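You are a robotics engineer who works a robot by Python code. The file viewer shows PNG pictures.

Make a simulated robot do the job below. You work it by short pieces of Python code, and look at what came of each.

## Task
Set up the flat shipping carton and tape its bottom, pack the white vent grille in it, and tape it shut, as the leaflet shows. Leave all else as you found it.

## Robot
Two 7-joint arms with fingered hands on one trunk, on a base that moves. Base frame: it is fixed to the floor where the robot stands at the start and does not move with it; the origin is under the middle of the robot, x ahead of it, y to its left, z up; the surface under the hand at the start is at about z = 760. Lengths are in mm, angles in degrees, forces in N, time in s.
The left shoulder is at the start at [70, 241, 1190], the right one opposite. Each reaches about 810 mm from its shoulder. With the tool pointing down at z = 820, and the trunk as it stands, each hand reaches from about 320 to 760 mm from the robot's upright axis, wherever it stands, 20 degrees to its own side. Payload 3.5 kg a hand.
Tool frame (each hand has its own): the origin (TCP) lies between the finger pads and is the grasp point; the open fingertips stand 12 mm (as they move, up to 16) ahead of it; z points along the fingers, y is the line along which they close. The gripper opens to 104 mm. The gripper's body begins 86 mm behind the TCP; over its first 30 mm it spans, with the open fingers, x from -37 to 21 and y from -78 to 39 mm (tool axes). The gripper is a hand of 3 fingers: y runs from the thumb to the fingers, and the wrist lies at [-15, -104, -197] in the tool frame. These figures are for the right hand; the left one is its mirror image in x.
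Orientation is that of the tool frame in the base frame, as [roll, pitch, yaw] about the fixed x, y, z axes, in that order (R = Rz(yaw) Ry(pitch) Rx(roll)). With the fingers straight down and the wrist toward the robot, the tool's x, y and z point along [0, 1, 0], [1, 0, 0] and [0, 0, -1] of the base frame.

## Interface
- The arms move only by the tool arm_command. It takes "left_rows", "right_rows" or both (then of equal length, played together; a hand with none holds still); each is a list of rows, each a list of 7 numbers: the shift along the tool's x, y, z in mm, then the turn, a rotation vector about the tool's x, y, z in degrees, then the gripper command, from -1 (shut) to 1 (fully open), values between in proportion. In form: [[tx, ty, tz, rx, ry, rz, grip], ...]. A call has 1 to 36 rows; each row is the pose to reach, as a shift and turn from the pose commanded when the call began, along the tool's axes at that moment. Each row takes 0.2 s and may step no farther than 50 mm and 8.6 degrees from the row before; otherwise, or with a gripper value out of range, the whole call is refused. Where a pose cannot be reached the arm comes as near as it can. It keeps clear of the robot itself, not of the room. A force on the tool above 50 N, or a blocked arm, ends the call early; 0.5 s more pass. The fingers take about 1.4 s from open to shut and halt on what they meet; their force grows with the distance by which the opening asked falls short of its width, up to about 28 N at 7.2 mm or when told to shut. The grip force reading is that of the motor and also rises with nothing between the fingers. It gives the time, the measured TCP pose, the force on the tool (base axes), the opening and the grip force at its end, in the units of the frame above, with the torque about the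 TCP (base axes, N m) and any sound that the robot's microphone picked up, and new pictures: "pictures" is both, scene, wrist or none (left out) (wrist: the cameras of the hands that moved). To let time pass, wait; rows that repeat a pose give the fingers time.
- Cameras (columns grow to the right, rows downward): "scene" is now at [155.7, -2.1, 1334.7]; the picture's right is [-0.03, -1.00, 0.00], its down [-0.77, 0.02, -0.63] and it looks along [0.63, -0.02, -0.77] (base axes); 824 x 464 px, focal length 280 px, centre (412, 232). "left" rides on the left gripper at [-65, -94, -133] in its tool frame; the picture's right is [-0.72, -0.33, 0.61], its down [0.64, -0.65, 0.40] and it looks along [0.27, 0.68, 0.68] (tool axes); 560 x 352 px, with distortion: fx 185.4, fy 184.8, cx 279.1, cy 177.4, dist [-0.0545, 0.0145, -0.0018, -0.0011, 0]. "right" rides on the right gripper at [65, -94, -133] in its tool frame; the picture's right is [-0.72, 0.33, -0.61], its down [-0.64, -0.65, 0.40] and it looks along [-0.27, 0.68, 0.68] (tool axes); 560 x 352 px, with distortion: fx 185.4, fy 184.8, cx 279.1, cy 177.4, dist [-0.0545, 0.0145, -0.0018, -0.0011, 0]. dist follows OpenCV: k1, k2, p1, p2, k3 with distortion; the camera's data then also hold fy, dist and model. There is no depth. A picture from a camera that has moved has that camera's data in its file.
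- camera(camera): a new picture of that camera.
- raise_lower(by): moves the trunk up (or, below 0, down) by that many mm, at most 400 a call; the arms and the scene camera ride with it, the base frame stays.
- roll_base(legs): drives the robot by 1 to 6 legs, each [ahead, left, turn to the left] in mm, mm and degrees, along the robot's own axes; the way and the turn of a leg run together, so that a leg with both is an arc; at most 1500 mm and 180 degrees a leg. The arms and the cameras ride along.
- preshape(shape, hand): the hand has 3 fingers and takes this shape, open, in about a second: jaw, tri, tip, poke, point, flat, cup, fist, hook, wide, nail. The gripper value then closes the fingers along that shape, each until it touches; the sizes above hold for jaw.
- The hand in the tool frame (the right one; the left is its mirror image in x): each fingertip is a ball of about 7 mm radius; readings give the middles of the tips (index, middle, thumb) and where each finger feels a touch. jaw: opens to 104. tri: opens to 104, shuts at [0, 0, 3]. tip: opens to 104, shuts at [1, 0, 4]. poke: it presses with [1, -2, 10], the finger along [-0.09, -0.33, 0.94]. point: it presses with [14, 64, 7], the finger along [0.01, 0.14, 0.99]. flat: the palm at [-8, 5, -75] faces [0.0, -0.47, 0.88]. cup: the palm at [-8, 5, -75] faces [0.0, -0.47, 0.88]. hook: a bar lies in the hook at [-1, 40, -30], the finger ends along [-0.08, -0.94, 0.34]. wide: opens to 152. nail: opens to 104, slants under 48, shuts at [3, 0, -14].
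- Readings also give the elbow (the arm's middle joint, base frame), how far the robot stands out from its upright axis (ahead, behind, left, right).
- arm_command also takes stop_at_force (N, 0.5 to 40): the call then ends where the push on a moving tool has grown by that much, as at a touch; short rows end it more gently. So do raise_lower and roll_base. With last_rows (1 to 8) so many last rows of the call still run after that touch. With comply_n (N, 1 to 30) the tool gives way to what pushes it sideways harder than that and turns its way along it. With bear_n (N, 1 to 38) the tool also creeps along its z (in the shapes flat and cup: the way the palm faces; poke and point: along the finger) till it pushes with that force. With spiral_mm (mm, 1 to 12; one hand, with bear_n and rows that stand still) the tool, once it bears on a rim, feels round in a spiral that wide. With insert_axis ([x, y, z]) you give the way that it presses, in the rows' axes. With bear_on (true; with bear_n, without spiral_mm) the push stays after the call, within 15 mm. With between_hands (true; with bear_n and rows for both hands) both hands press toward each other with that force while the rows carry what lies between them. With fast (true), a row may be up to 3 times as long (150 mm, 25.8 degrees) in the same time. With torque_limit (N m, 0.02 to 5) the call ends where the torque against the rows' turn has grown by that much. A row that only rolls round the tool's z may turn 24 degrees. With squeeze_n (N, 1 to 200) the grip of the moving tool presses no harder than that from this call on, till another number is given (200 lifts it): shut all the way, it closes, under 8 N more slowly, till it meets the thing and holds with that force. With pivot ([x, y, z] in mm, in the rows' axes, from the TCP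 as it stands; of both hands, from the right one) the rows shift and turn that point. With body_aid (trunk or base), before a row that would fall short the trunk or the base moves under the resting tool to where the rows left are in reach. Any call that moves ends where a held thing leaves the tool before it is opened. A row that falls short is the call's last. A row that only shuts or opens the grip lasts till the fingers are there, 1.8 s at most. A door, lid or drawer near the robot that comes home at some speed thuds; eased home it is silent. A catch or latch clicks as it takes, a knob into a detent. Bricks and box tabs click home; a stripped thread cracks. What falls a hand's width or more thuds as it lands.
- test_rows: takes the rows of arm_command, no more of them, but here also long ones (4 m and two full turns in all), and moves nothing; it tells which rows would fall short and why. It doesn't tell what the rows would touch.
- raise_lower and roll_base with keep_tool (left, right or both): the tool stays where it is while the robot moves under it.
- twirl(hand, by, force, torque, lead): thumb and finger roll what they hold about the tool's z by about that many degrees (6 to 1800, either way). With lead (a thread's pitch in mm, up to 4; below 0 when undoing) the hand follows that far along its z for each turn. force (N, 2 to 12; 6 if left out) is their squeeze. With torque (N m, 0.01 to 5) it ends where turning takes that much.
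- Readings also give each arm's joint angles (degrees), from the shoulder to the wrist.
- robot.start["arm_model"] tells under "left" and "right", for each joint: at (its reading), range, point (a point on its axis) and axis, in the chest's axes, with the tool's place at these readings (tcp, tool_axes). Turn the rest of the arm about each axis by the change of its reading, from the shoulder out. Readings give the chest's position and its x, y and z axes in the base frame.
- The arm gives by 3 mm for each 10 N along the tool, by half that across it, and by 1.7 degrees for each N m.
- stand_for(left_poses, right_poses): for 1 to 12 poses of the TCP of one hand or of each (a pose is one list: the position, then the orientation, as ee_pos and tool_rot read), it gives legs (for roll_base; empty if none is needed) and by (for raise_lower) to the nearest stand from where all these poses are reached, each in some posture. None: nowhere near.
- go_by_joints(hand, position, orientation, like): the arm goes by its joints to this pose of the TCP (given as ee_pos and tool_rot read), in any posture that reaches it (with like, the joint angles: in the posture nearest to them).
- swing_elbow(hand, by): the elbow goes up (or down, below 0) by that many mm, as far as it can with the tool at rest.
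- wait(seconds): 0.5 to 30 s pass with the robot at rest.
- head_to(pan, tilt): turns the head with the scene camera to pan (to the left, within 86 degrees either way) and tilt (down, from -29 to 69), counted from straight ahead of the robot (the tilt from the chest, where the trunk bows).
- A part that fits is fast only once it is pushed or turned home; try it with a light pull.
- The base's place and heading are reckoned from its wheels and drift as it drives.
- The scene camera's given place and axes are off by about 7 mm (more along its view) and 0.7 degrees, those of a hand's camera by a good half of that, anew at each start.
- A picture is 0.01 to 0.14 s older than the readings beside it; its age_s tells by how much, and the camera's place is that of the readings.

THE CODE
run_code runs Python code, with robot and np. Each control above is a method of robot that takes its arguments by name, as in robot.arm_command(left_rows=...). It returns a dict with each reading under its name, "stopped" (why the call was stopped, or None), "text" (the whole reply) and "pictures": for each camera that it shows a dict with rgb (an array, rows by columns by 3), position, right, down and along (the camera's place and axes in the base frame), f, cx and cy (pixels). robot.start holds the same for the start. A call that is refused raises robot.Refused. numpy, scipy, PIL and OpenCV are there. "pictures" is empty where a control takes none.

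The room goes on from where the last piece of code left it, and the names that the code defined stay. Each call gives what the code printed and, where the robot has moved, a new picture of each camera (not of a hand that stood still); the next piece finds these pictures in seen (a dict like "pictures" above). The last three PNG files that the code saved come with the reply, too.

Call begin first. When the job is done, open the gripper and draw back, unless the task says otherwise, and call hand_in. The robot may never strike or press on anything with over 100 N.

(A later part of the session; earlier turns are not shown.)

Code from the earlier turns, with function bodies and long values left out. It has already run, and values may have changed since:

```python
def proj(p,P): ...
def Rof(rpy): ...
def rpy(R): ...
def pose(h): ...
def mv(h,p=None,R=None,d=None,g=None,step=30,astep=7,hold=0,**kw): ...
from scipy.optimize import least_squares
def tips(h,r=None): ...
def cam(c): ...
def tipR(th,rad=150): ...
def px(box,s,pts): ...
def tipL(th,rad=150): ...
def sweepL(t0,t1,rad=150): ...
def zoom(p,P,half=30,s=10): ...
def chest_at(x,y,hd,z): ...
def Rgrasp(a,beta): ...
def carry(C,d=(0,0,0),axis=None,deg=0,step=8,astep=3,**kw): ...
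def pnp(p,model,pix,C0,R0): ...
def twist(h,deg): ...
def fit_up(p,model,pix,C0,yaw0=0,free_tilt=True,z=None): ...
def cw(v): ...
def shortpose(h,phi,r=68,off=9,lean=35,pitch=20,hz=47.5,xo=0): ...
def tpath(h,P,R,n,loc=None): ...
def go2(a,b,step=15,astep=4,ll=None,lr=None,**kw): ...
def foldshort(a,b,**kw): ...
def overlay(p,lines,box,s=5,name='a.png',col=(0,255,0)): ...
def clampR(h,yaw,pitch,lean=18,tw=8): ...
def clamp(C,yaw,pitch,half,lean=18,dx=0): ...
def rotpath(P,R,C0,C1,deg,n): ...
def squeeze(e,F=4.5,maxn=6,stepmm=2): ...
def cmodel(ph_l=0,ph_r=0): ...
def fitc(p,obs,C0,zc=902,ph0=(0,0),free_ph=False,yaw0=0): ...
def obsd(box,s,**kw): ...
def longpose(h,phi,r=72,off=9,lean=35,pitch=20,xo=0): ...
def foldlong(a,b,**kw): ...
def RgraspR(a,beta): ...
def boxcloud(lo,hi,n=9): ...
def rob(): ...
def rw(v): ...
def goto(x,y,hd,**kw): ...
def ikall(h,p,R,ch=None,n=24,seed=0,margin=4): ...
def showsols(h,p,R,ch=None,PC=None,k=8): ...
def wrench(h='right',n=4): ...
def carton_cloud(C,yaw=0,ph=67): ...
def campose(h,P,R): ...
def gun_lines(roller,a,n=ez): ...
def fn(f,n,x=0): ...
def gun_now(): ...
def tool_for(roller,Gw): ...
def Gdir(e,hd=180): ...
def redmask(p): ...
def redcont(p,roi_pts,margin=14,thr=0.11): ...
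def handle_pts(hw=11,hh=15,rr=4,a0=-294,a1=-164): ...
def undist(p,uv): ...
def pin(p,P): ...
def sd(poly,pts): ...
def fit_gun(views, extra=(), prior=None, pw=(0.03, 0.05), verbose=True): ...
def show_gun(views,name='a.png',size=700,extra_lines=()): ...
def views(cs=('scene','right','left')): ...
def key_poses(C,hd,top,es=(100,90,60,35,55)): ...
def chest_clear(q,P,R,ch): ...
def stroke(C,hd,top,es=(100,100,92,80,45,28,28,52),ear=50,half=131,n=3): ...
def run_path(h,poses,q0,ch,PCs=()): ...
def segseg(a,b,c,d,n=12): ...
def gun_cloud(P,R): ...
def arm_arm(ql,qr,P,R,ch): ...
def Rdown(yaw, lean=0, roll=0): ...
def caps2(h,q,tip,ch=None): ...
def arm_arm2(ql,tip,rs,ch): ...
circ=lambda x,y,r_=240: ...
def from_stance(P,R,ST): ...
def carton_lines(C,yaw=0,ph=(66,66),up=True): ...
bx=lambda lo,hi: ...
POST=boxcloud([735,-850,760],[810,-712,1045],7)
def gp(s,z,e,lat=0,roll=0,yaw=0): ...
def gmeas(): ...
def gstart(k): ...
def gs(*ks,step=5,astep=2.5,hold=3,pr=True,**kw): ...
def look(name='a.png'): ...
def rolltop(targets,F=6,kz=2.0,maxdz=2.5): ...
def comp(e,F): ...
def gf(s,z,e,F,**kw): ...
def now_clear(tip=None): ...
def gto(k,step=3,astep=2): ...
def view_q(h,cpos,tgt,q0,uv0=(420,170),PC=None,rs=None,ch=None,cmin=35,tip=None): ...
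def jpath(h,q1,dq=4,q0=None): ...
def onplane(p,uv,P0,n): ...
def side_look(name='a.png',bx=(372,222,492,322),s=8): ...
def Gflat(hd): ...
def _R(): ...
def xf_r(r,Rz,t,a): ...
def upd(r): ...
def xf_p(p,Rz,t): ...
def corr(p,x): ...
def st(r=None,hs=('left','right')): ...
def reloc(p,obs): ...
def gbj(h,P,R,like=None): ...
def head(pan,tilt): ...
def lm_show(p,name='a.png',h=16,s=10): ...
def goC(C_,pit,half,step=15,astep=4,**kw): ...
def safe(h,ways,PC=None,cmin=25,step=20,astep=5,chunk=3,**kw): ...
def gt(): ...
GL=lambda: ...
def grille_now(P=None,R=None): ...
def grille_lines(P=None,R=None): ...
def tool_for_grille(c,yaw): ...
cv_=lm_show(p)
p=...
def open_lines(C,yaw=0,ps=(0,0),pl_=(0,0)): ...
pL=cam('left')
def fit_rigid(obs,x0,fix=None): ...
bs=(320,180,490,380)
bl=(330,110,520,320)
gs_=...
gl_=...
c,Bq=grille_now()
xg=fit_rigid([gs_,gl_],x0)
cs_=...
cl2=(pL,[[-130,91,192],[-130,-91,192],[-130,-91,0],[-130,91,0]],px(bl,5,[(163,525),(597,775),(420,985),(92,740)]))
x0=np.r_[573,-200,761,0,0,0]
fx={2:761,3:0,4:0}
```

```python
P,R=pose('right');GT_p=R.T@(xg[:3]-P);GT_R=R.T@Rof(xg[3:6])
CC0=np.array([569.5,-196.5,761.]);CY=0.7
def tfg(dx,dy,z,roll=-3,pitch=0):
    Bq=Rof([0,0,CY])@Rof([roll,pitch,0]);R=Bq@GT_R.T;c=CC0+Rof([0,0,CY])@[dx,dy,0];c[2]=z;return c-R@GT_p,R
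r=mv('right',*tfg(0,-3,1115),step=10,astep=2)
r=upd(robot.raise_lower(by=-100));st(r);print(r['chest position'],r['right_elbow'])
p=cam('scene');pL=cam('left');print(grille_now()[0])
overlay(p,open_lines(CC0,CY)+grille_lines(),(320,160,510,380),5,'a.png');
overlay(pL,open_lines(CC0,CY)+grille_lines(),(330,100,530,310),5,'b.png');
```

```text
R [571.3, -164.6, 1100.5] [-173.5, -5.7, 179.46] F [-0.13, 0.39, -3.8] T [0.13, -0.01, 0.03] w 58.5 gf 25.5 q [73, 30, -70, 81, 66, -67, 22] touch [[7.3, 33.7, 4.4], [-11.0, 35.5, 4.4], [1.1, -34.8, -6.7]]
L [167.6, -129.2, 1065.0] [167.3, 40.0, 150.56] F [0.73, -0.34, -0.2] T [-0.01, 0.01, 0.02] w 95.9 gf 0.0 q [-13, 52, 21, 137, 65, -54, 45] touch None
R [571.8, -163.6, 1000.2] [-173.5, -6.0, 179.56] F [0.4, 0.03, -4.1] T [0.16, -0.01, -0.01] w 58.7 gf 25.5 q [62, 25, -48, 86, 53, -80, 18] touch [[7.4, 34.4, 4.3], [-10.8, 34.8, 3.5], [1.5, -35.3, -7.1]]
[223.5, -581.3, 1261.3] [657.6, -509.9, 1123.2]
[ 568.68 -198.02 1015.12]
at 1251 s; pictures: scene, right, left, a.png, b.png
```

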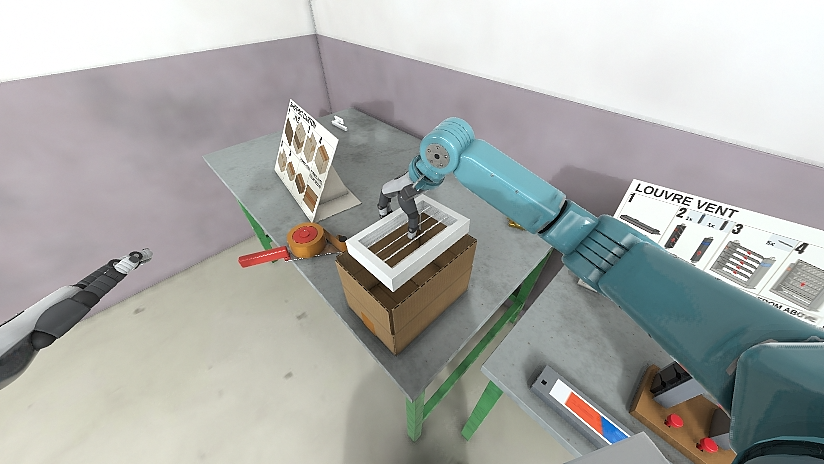

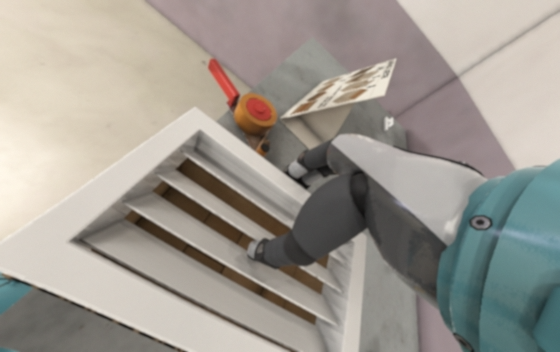

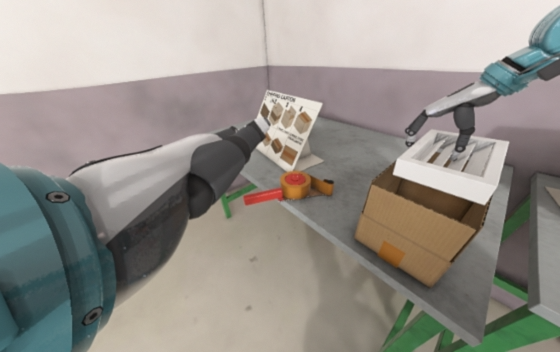

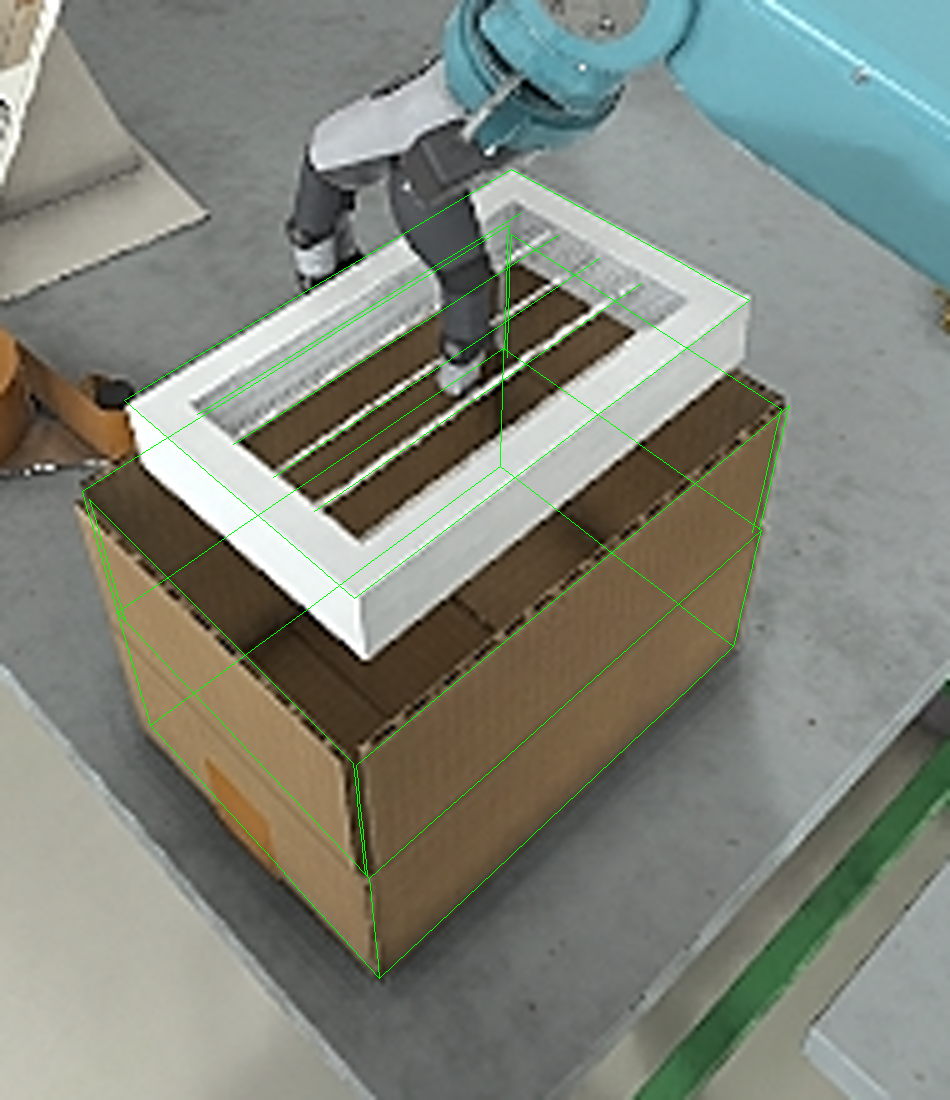

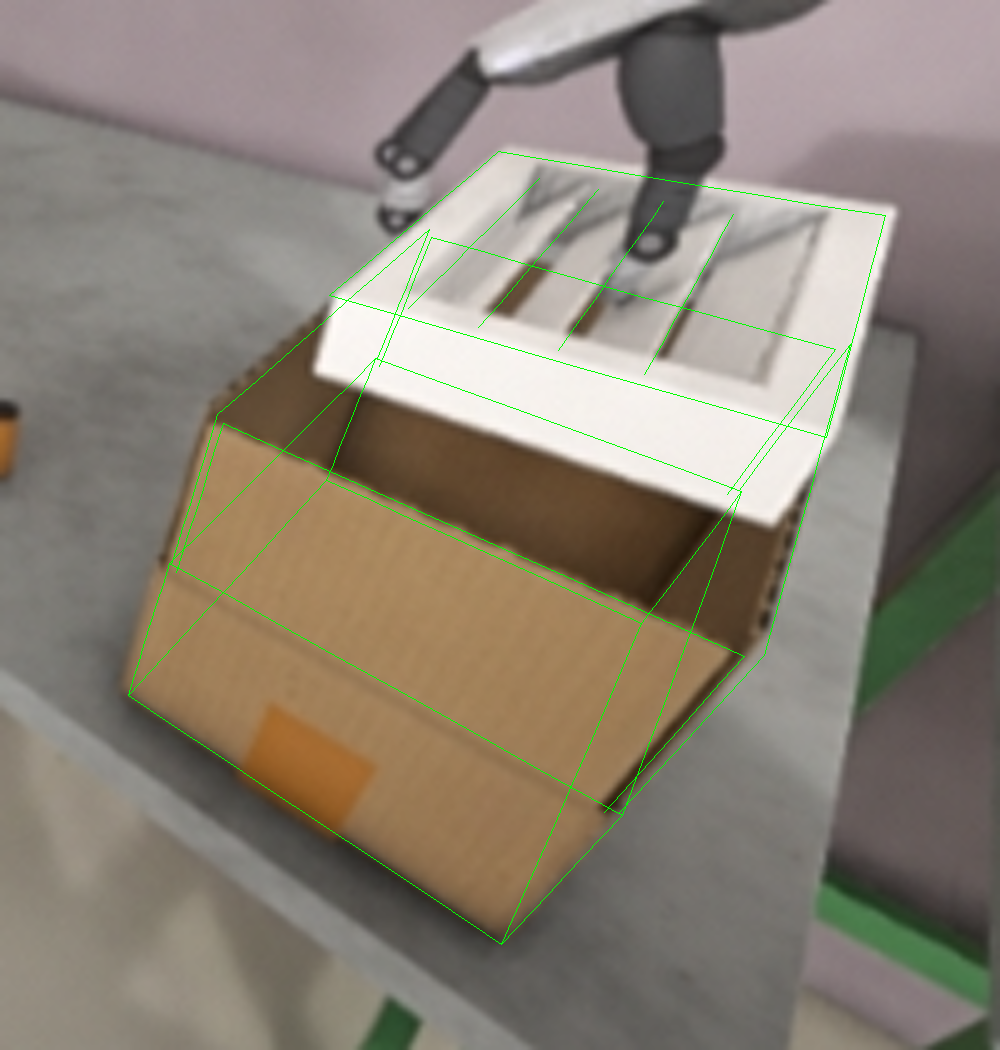

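```python
r=mv('right',*tfg(0,-4,975),step=8,stop_at_force=3)
if not r['stopped']: r=mv('right',*tfg(0,-11,968),step=8,stop_at_force=3)
if not r['stopped']: r=mv('right',*tfg(0,-11,915),step=8,stop_at_force=3)
p=cam('scene');pL=cam('left');print(grille_now()[0],r['right_elbow'])
overlay(p,open_lines(CC0,CY)+grille_lines(),(320,160,510,380),5,'a.png');
overlay(pL,open_lines(CC0,CY)+grille_lines(),(330,100,530,310),5,'b.png');
```

```text
R [573.5, -167.7, 958.9] [-173.4, -6.0, 179.56] F [-0.22, 0.28, -2.8] T [0.14, -0.02, 0.03] w 58.7 gf 25.3 q [58, 26, -49, 85, 51, -75, 16] touch [[6.8, 33.9, 3.7], [-10.6, 35.5, 4.8], [1.1, -35.5, -6.6]]
R [573.5, -172.8, 955.2] [-173.2, -5.5, 178.96] F [0.69, 0.16, -4.1] T [0.13, 0.01, -0.01] w 58.7 gf 25.3 q [57, 26, -50, 87, 50, -75, 17] touch [[6.3, 33.8, 4.0], [-11.1, 35.3, 3.9], [1.0, -35.6, -7.0]]
R [572.6, -171.7, 898.8] [-173.5, -5.8, 179.56] F [-0.08, -0.21, -3.9] T [0.16, -0.03, 0.01] w 58.7 gf 25.2 q [52, 25, -51, 81, 48, -67, 14] touch [[6.8, 33.4, 3.8], [-9.9, 35.4, 3.6], [1.1, -34.4, -6.8]]
[ 569.43 -206.12  913.71] [641.8, -532.9, 1082.1]
at 1256 s; pictures: scene, right, a.png, b.png
```

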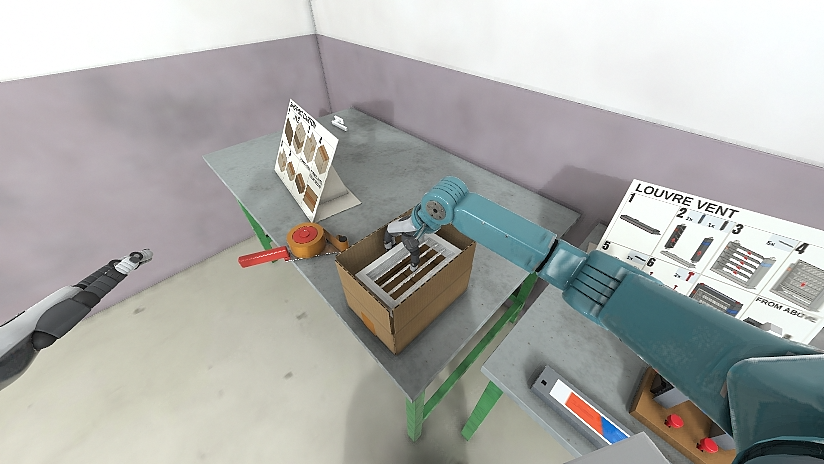

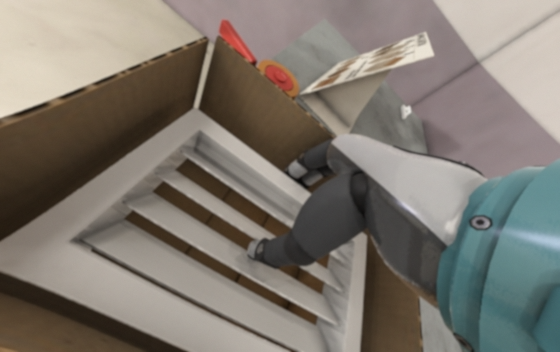

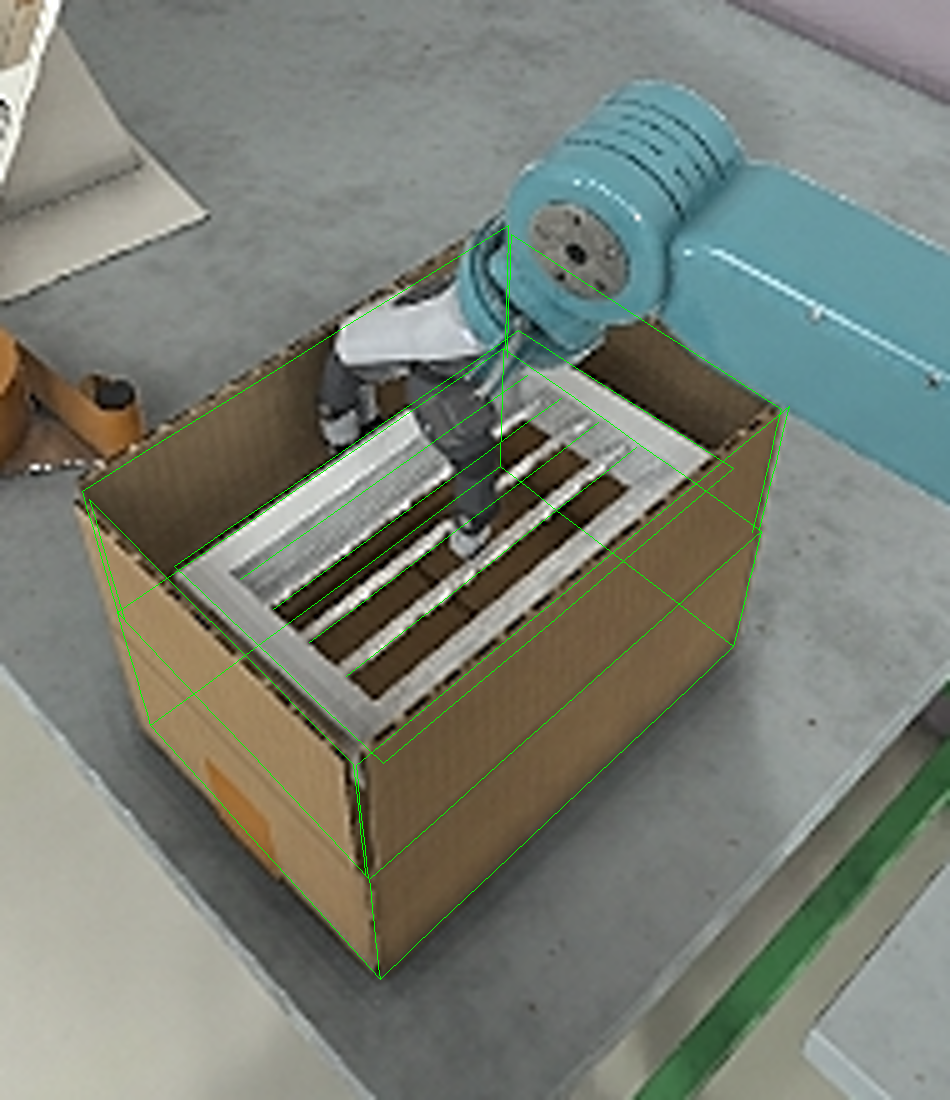

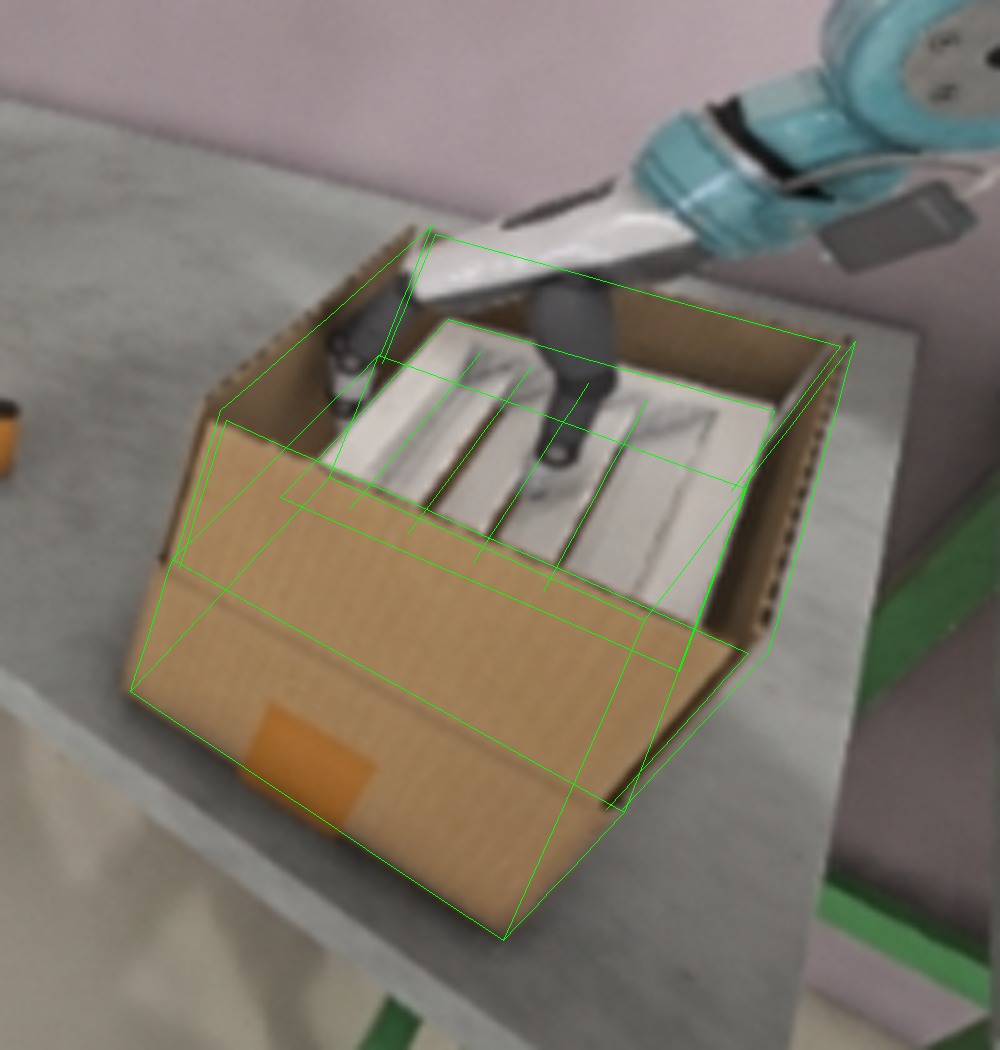

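```python
P,R=pose('right');cm=P+R@[65,-94,-133];wr=P+R@[-15,-104,-197];print(cm,wr,R.round(2))
overlay(pL,[[cm],[wr],[cm,cm-[0,0,100]],[wr,wr-[0,0,140]],[[440,-287,953],[700,-285,953]],[[440,-287,1063],[700,-285,1063]]],(430,50,560,260),5,'b.png');
for uv in px(bl[:1]+(100,530,310),5,[(820,232),(848,272),(975,222),(948,182)]): print([onplane(pL,uv,np.array([x,0,0.]),np.array([1.,0,0])).round() for x in (cm[0]-15,)])
```

```text
[ 521.76 -249.65 1047.42] [ 607.87 -253.   1103.73] [[-0.99 -0.   -0.1 ]
 [ 0.01  0.99 -0.11]
 [ 0.1  -0.11 -0.99]]
[array([ 507., -244., 1059.])]
[array([ 507., -255., 1049.])]
[array([ 507., -270., 1071.])]
[array([ 507., -261., 1080.])]
at 1256 s; pictures: b.png
```

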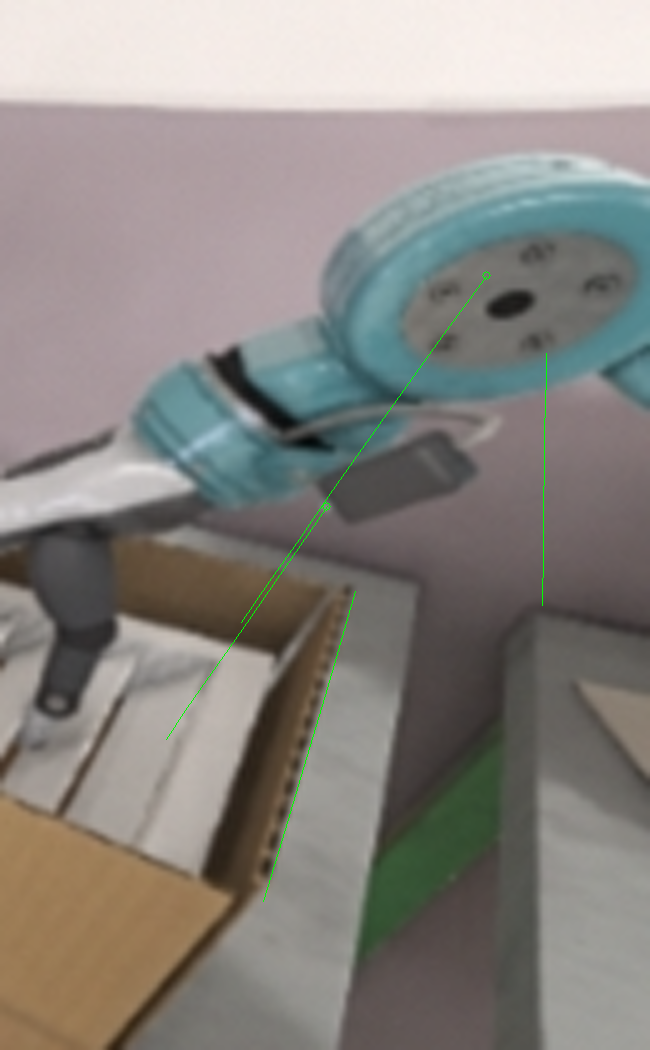

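```python
r=upd(robot.swing_elbow(hand='right',by=60));print(r['right_elbow']);st(r,['right'])
r=mv('right',*tfg(0,-11,850),step=8,stop_at_force=3)
if not r['stopped']: r=mv('right',*tfg(0,-11,820,roll=-3.5),step=6,stop_at_force=3)
p=cam('scene');pL=cam('left');print(grille_now()[0],r['right_elbow'])
overlay(p,open_lines(CC0,CY),(320,160,510,380),5,'a.png');
overlay(pL,open_lines(CC0,CY),(330,100,530,310),5,'b.png');
```

```text
[676.9, -523.9, 1140.1]
R [572.4, -171.6, 898.8] [-173.5, -5.8, 179.56] F [0.34, 0.73, -2.8] T [0.17, -0.03, -0.03] w 58.7 gf 26.1 q [67, 31, -76, 81, 60, -55, 24] touch [[5.5, 33.6, 3.7], [-10.7, 34.1, 4.7], [1.2, -35.8, -7.7]]
R [573.6, -174.5, 834.6] [-173.5, -5.8, 179.56] F [0.66, 0.55, -4.2] T [0.16, 0.02, -0.02] w 58.5 gf 25.3 q [62, 28, -77, 73, 58, -47, 21] touch [[4.4, 34.2, 4.0], [-10.8, 34.3, 3.6], [0.2, -35.0, -7.8]]
R [572.0, -172.1, 805.0] [-172.9, -6.3, 179.56] F [-0.69, -0.16, -3.7] T [0.18, 0.0, 0.02] w 58.4 gf 25.3 q [60, 25, -77, 66, 59, -44, 17] touch [[5.8, 33.6, 4.6], [-11.6, 34.9, 3.8], [-0.8, -35.0, -7.8]]
[ 569.   -206.37  820.3 ] [648.6, -516.3, 1096.6]
at 1262 s; pictures: scene, right, a.png, b.png
```

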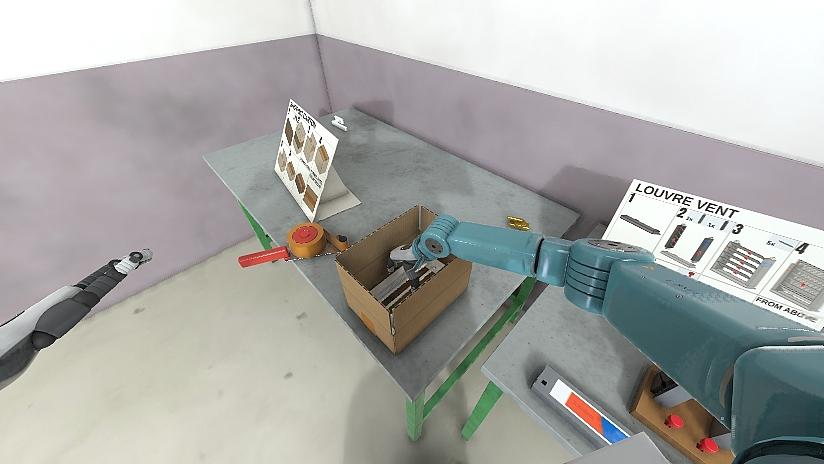

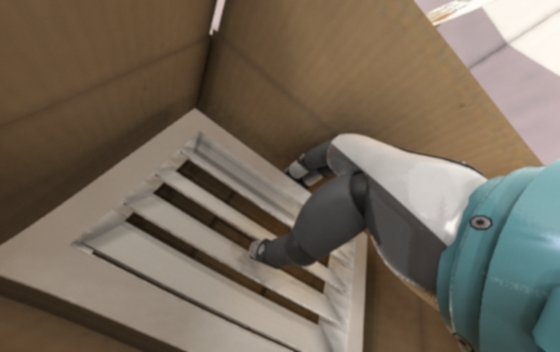

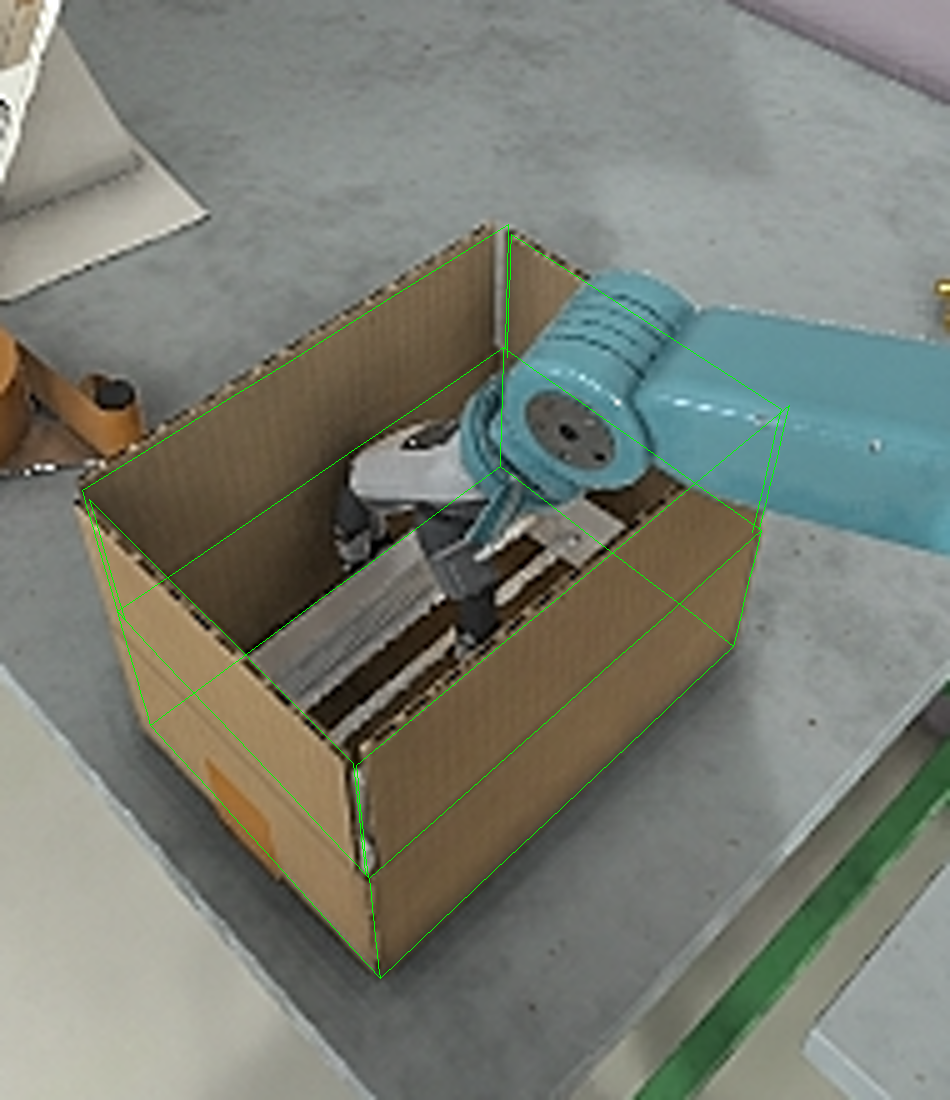

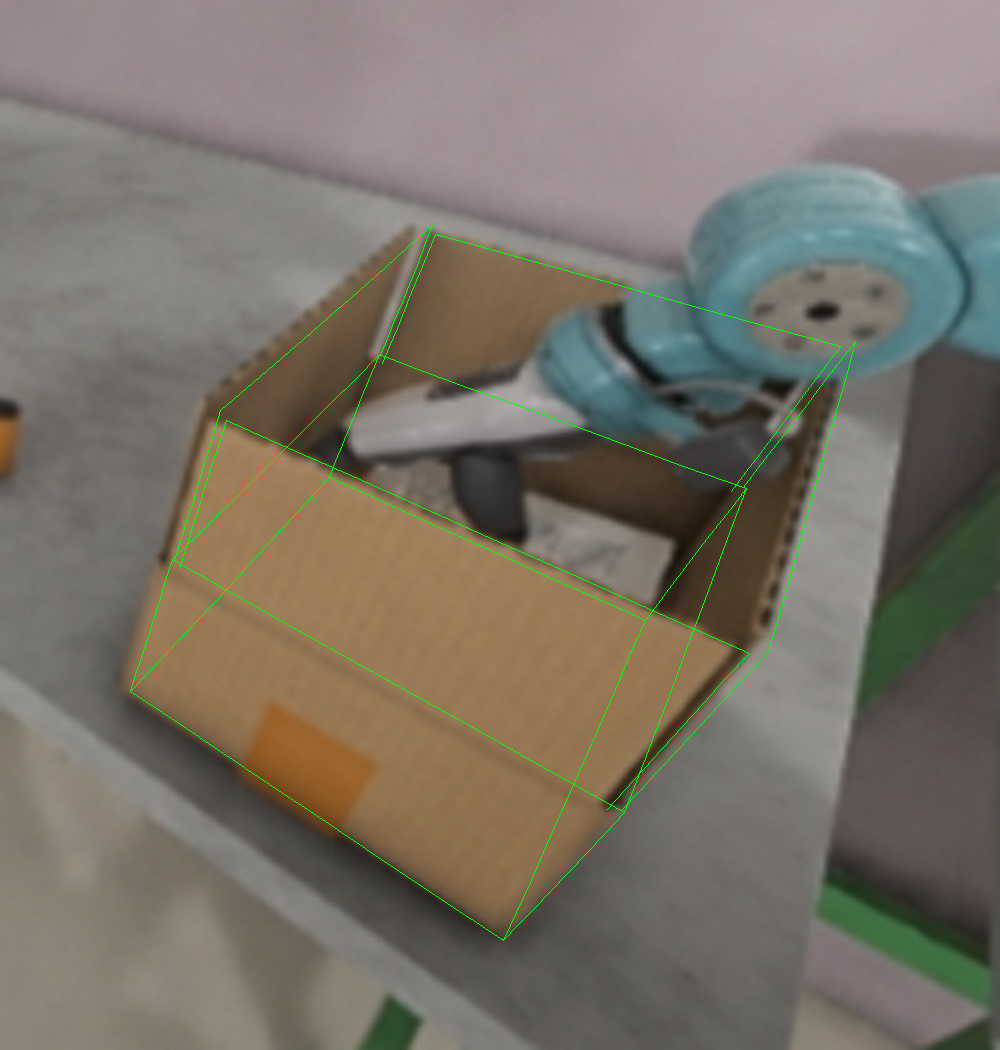

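```python
for i in range(12):
    r=mv('right',d=[0,0,-2.5],hold=2,quiet=True);F=r.get('right_mean force',r['right_force']);print(grille_now()[0].round(1),F,r['right_wrist_torque'])
    if F[2]>-0.3: break
```

```text
[ 570.  -207.6  817. ] [0.07, 0.22, -4.17] [0.15, -0.03, -0.01]
[ 569.4 -207.9  815.9] [0.31, 0.06, -3.91] [0.15, 0.01, 0.03]
[ 569.7 -207.4  812.6] [-0.19, 0.12, -4.15] [0.16, -0.02, 0.0]
[ 568.4 -207.6  807.7] [0.09, -0.05, -3.76] [0.14, -0.02, 0.0]
[ 568.3 -207.5  805.3] [-0.11, -0.51, -4.05] [0.19, -0.03, -0.02]
[ 568.7 -207.4  806.2] [-0.28, -0.43, -2.79] [0.21, 0.02, 0.0]
[ 568.1 -206.8  805.1] [-0.08, -0.89, 0.99] [0.28, 0.0, 0.0]
at 1267 s; pictures: scene, right
```

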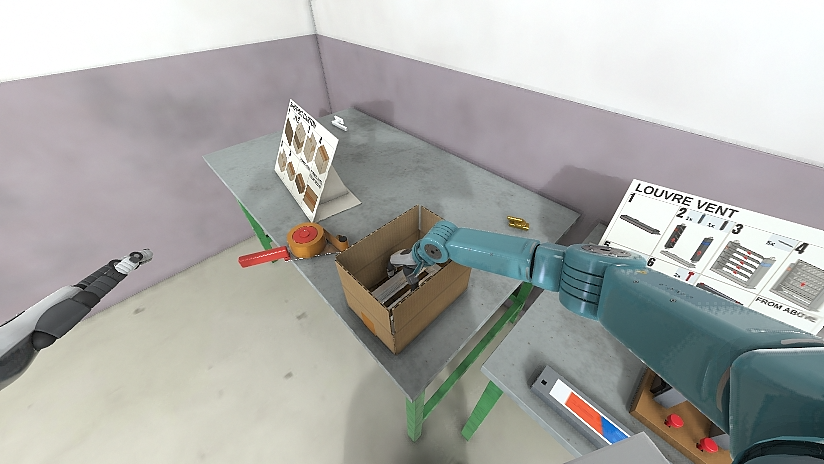

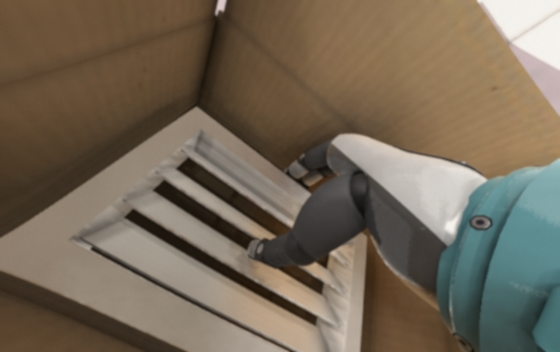

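```python
for g in (0.1,0.17,0.24,0.32,0.42,0.5):
    r=mv('right',g=g,hold=2,quiet=True);F=r.get('right_mean force',r['right_force']);print(g,r['right_gripper_width'],r['right_grip_force'],F,r['right_touch'],(tips('right')-[568.5,-207,803]).round(0).tolist())
```

```text
0.1 60.3 13.7 [-0.37, -0.45, -2.55] [[5.7, 34.1, 4.5], [-11.1, 34.5, 3.9], [0.5, -34.2, -8.7]] [[-4.0, 72.0, -20.0], [13.0, 73.0, -23.0], [2.0, -3.0, -11.0]]
0.17 62.9 11.2 [0.02, -0.38, -1.19] [[6.6, 33.7, 3.9], [-10.9, 34.5, 4.0], [0.8, -35.8, -4.2]] [[-5.0, 72.0, -21.0], [12.0, 73.0, -23.0], [3.0, -5.0, -12.0]]
0.24 66.2 8.3 [-0.27, -0.46, -0.5] [[6.0, 33.4, 5.0], [-10.9, 34.9, 4.7], [0.2, -36.3, -2.5]] [[-4.0, 73.0, -21.0], [13.0, 75.0, -23.0], [2.0, -7.0, -11.0]]
0.32 68.1 0.1 [0.12, -1.21, -0.78] [None, [-10.6, 67.6, -38.8], [0.8, -39.1, 0.8]] [[-3.0, 74.0, -20.0], [13.0, 74.0, -23.0], [3.0, -9.0, -11.0]]
0.42 75.1 0.0 [-0.3, -1.87, -0.34] [None, [-11.0, 67.6, -39.1], [3.5, -49.4, 11.4]] [[-4.0, 77.0, -21.0], [12.0, 78.0, -24.0], [3.0, -12.0, -11.0]]
0.5 77.5 0.1 [-0.57, -1.89, -0.21] [None, [-10.4, 67.9, -39.8], [4.2, -50.0, 10.6]] [[-4.0, 78.0, -22.0], [14.0, 78.0, -25.0], [3.0, -12.0, -11.0]]
at 1275 s; pictures: scene, right
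```

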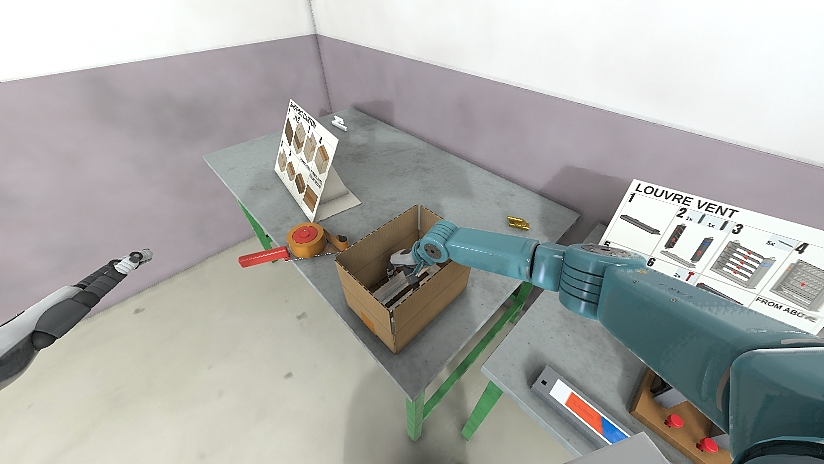

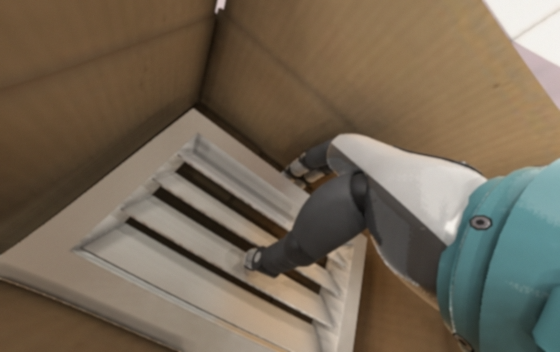

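```python
for d in ([0,-2,3],[0,-2,4],[0,-1,4],[0,-1,5],[0,0,6],[0,0,8]):
    r=mv('right',d=d,hold=2,quiet=True);F=r.get('right_mean force',r['right_force']);print(r['right_gripper_width'],F,r['right_touch'],(tips('right')-[568.5,-207,803]).round(0).tolist())
    if F[2]<-2: break
```

```text
80.8 [-0.97, 2.97, 1.4] [None, [-11.4, 69.6, -39.7], [4.0, -50.4, 12.2]] [[-3.0, 77.0, -21.0], [14.0, 79.0, -24.0], [4.0, -13.0, -10.0]]
78.9 [-0.4, 2.13, 1.06] [None, [-11.1, 70.3, -41.5], [1.6, -53.3, 8.6]] [[-3.0, 76.0, -19.0], [14.0, 79.0, -21.0], [4.0, -19.0, -5.0]]
79.8 [-0.56, 1.9, 0.72] [None, None, [3.0, -59.3, 7.9]] [[-3.0, 73.0, -14.0], [15.0, 74.0, -18.0], [5.0, -25.0, 2.0]]
Traceback (most recent call last):
  File "code233", line 2, in <module>
    r=mv('right',d=d,hold=2,quiet=True);F=r.get('right_mean force',r['right_force']);print(r['right_gripper_width'],F,r['right_touch'],(tips('right')-[568.5,-207,803]).round(0).tolist())
                                                                                                                      ~^^^^^^^^^^^^^^^
KeyError: 'right_touch'
at 1279 s; pictures: scene, right
```

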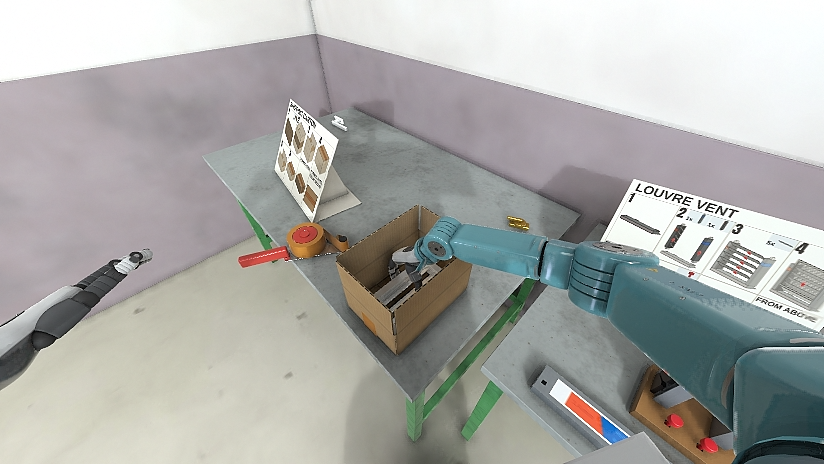

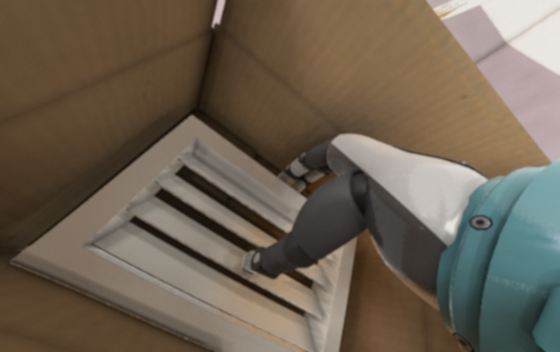

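```python
st(None,['right'])
r=mv('right',d=[0,0,30],step=6,stop_at_force=3)
if not r['stopped']: r=mv('right',d=[0,-5,170],step=10,stop_at_force=4)
p=cam('scene');overlay(p,open_lines(CC0,CY),(320,160,510,380),5,'a.png');
```

```text
R [573.2, -179.4, 803.1] [-173.0, -6.2, 179.56] F [0.03, -0.44, -0.04] T [0.02, 0.02, -0.05] w 76.9 gf 0.1 q [59, 26, -77, 68, 58, -44, 18] touch None
R [573.3, -179.3, 832.4] [-173.0, -6.2, 179.56] F [0.18, 0.31, -0.1] T [0.02, 0.02, 0.0] w 76.3 gf 0.1 q [60, 29, -76, 74, 58, -48, 20] touch None
R [570.5, -184.5, 1003.1] [-172.9, -6.2, 179.56] F [0.09, 0.11, 0.1] T [0.04, -0.01, -0.01] w 76.3 gf 0.1 q [74, 35, -70, 92, 66, -68, 27] touch None
at 1288 s; pictures: scene, right, a.png
```

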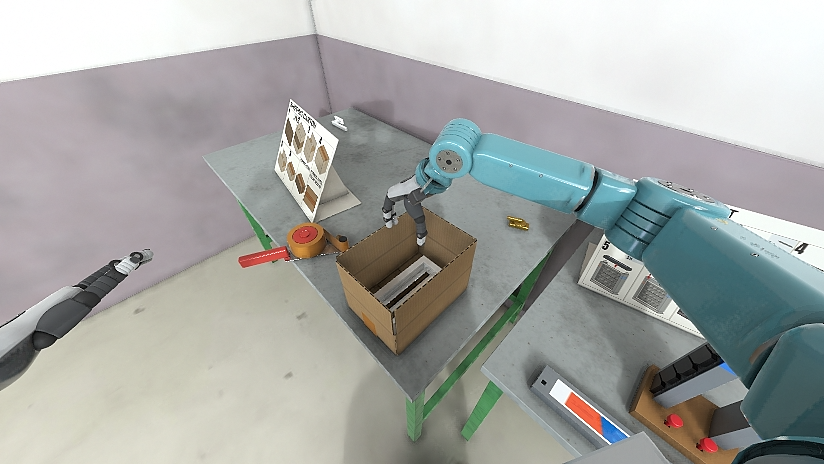

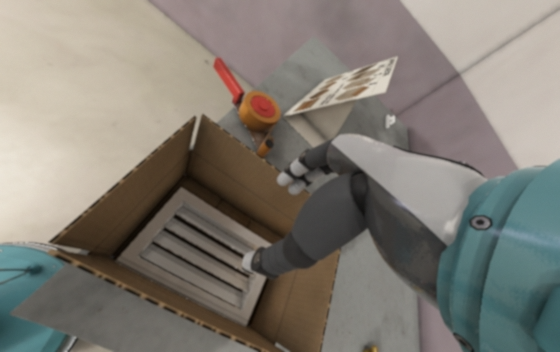

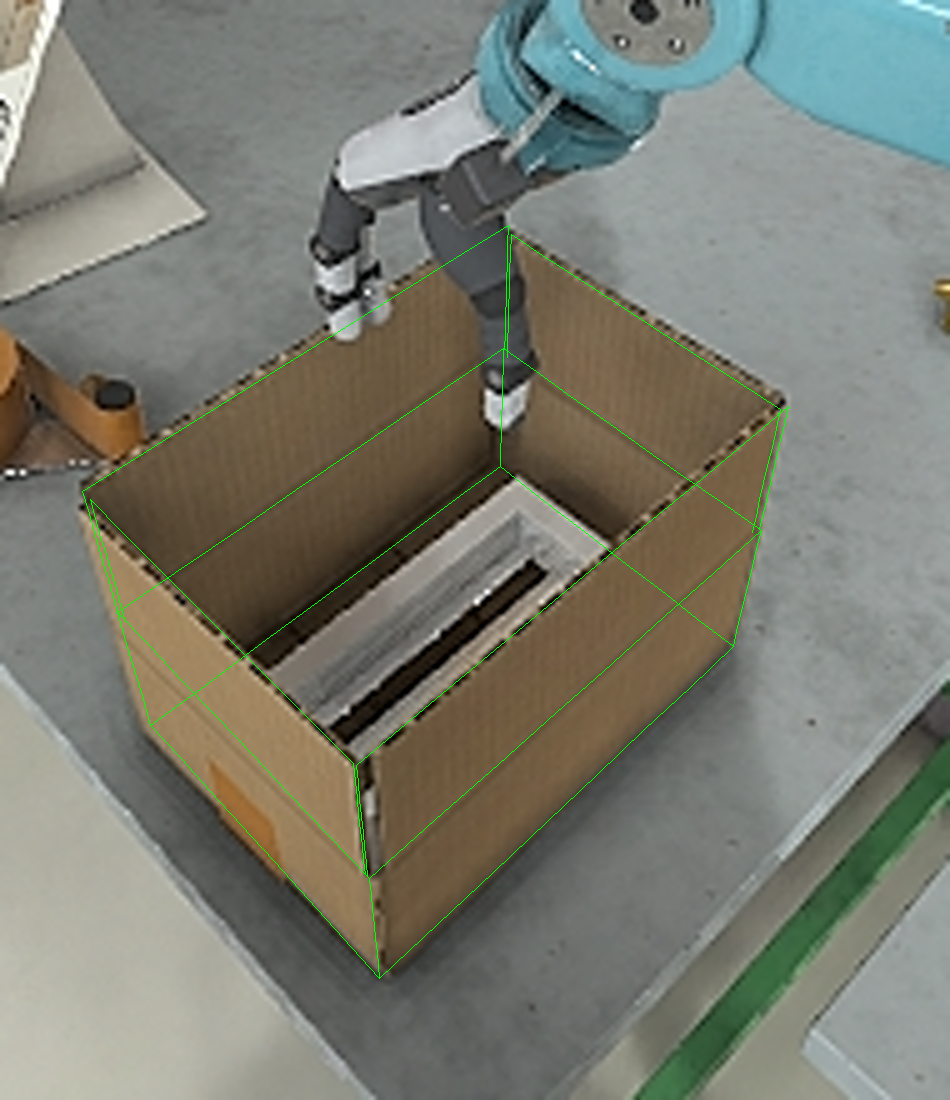

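```python
CC0=np.array([570,-198.5,761.]);Rc=Rof([0,0,90+CY]);CB=np.array([570,-198.5,811.5])
LFC=np.array([CC0+Rof([0,0,CY])@[x,s*90,z] for x in np.linspace(-130,130,27) for s in (1,-1) for z in (192,170,150,120,100)])
for h in ('left','right'):
    for ph in (-10,45,90,120):
        P,R=shortpose(h,ph);print(h,ph,P.round(),np.round(rpy(R)));showsols(h,P,R,PC=LFC if ph>0 else POST,k=3)
```

```text
left -10 [ 426. -219. 1031.] [-81.  16. -78.]
   q [  3.   0. -25. 128.  15. -65. 147.] elbow [  35. -445.  957.] marg 16 (448, 'fing') (555, 'thumb')
   q [  27.   29.  -54.  128.    9.  -56. -168.] elbow [ -38. -288. 1012.] marg 4 (448, 'fing') (555, 'thumb')
   q [  68.   38.  -99.  128.   -3.  -54. -122.] elbow [ -19. -176. 1141.] marg 16 (448, 'fing') (555, 'thumb')
left 45 [ 489. -218. 1020.] [-81.  16. -78.]
   q [ 10.  -3. -33. 116.   9. -60. 154.] elbow [  70. -419.  963.] marg 18 (426, 'fing') (44, 'palm')
   q [  32.   19.  -58.  116.    6.  -55. -168.] elbow [  23. -288. 1005.] marg 4 (426, 'fing') (44, 'palm')
   q [  83.   23. -113.  116.   -3.  -54. -103.] elbow [  69. -161. 1190.] marg 28 (426, 'fing') (44, 'palm')
left 90 [ 515. -218.  974.] [-81.  16. -78.]
   q [  8.  -9. -30. 105.   8. -50. 146.] elbow [  91. -445.  966.] marg 14 (417, 'fing') (21, 'palm')
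   q [  30.   14.  -59.  105.    2.  -47. -168.] elbow [  41. -305.  996.] marg 4 (417, 'fing') (21, 'palm')
   q [  66.   20. -101.  105.   -7.  -49. -117.] elbow [  68. -191. 1113.] marg 39 (417, 'fing') (21, 'palm')
left 120 [ 510. -218.  939.] [-81.  16. -78.]
   q [  5. -10. -27. 100.  11. -44. 139.] elbow [  89. -462.  965.] marg 13 (417, 'fing') (21, 'palm')
   q [  27.   14.  -59.  100.   -1.  -41. -168.] elbow [  34. -318.  988.] marg 4 (417, 'fing') (21, 'palm')
   q [  63.   20. -103.  100.  -13.  -46. -112.] elbow [  67. -200. 1098.] marg 43 (417, 'fing') (21, 'palm')
right -10 [ 714. -216. 1032.] [-81. -16.  79.]
right 45 [ 652. -216. 1021.] [-81. -16.  79.]
right 90 [ 626. -217.  975.] [-81. -16.  79.]
   q [  65.   17.  -12.   15.   77. -102.   48.] elbow [ 643. -481. 1138.] marg 13 (406, 'fing') (20, 'palm')
   q [  69.   22.  -66.   15.  -50.   95. -134.] elbow [ 648. -483. 1144.] marg 13 (406, 'fing') (20, 'palm')
   q [  69.   17.  -22.    8.   85. -101.   44.] elbow [ 642. -471. 1154.] marg 6 (406, 'fing') (20, 'palm')
right 120 [ 630. -217.  940.] [-81. -16.  79.]
at 1288 s; pictures: none, as the robot has not moved
```

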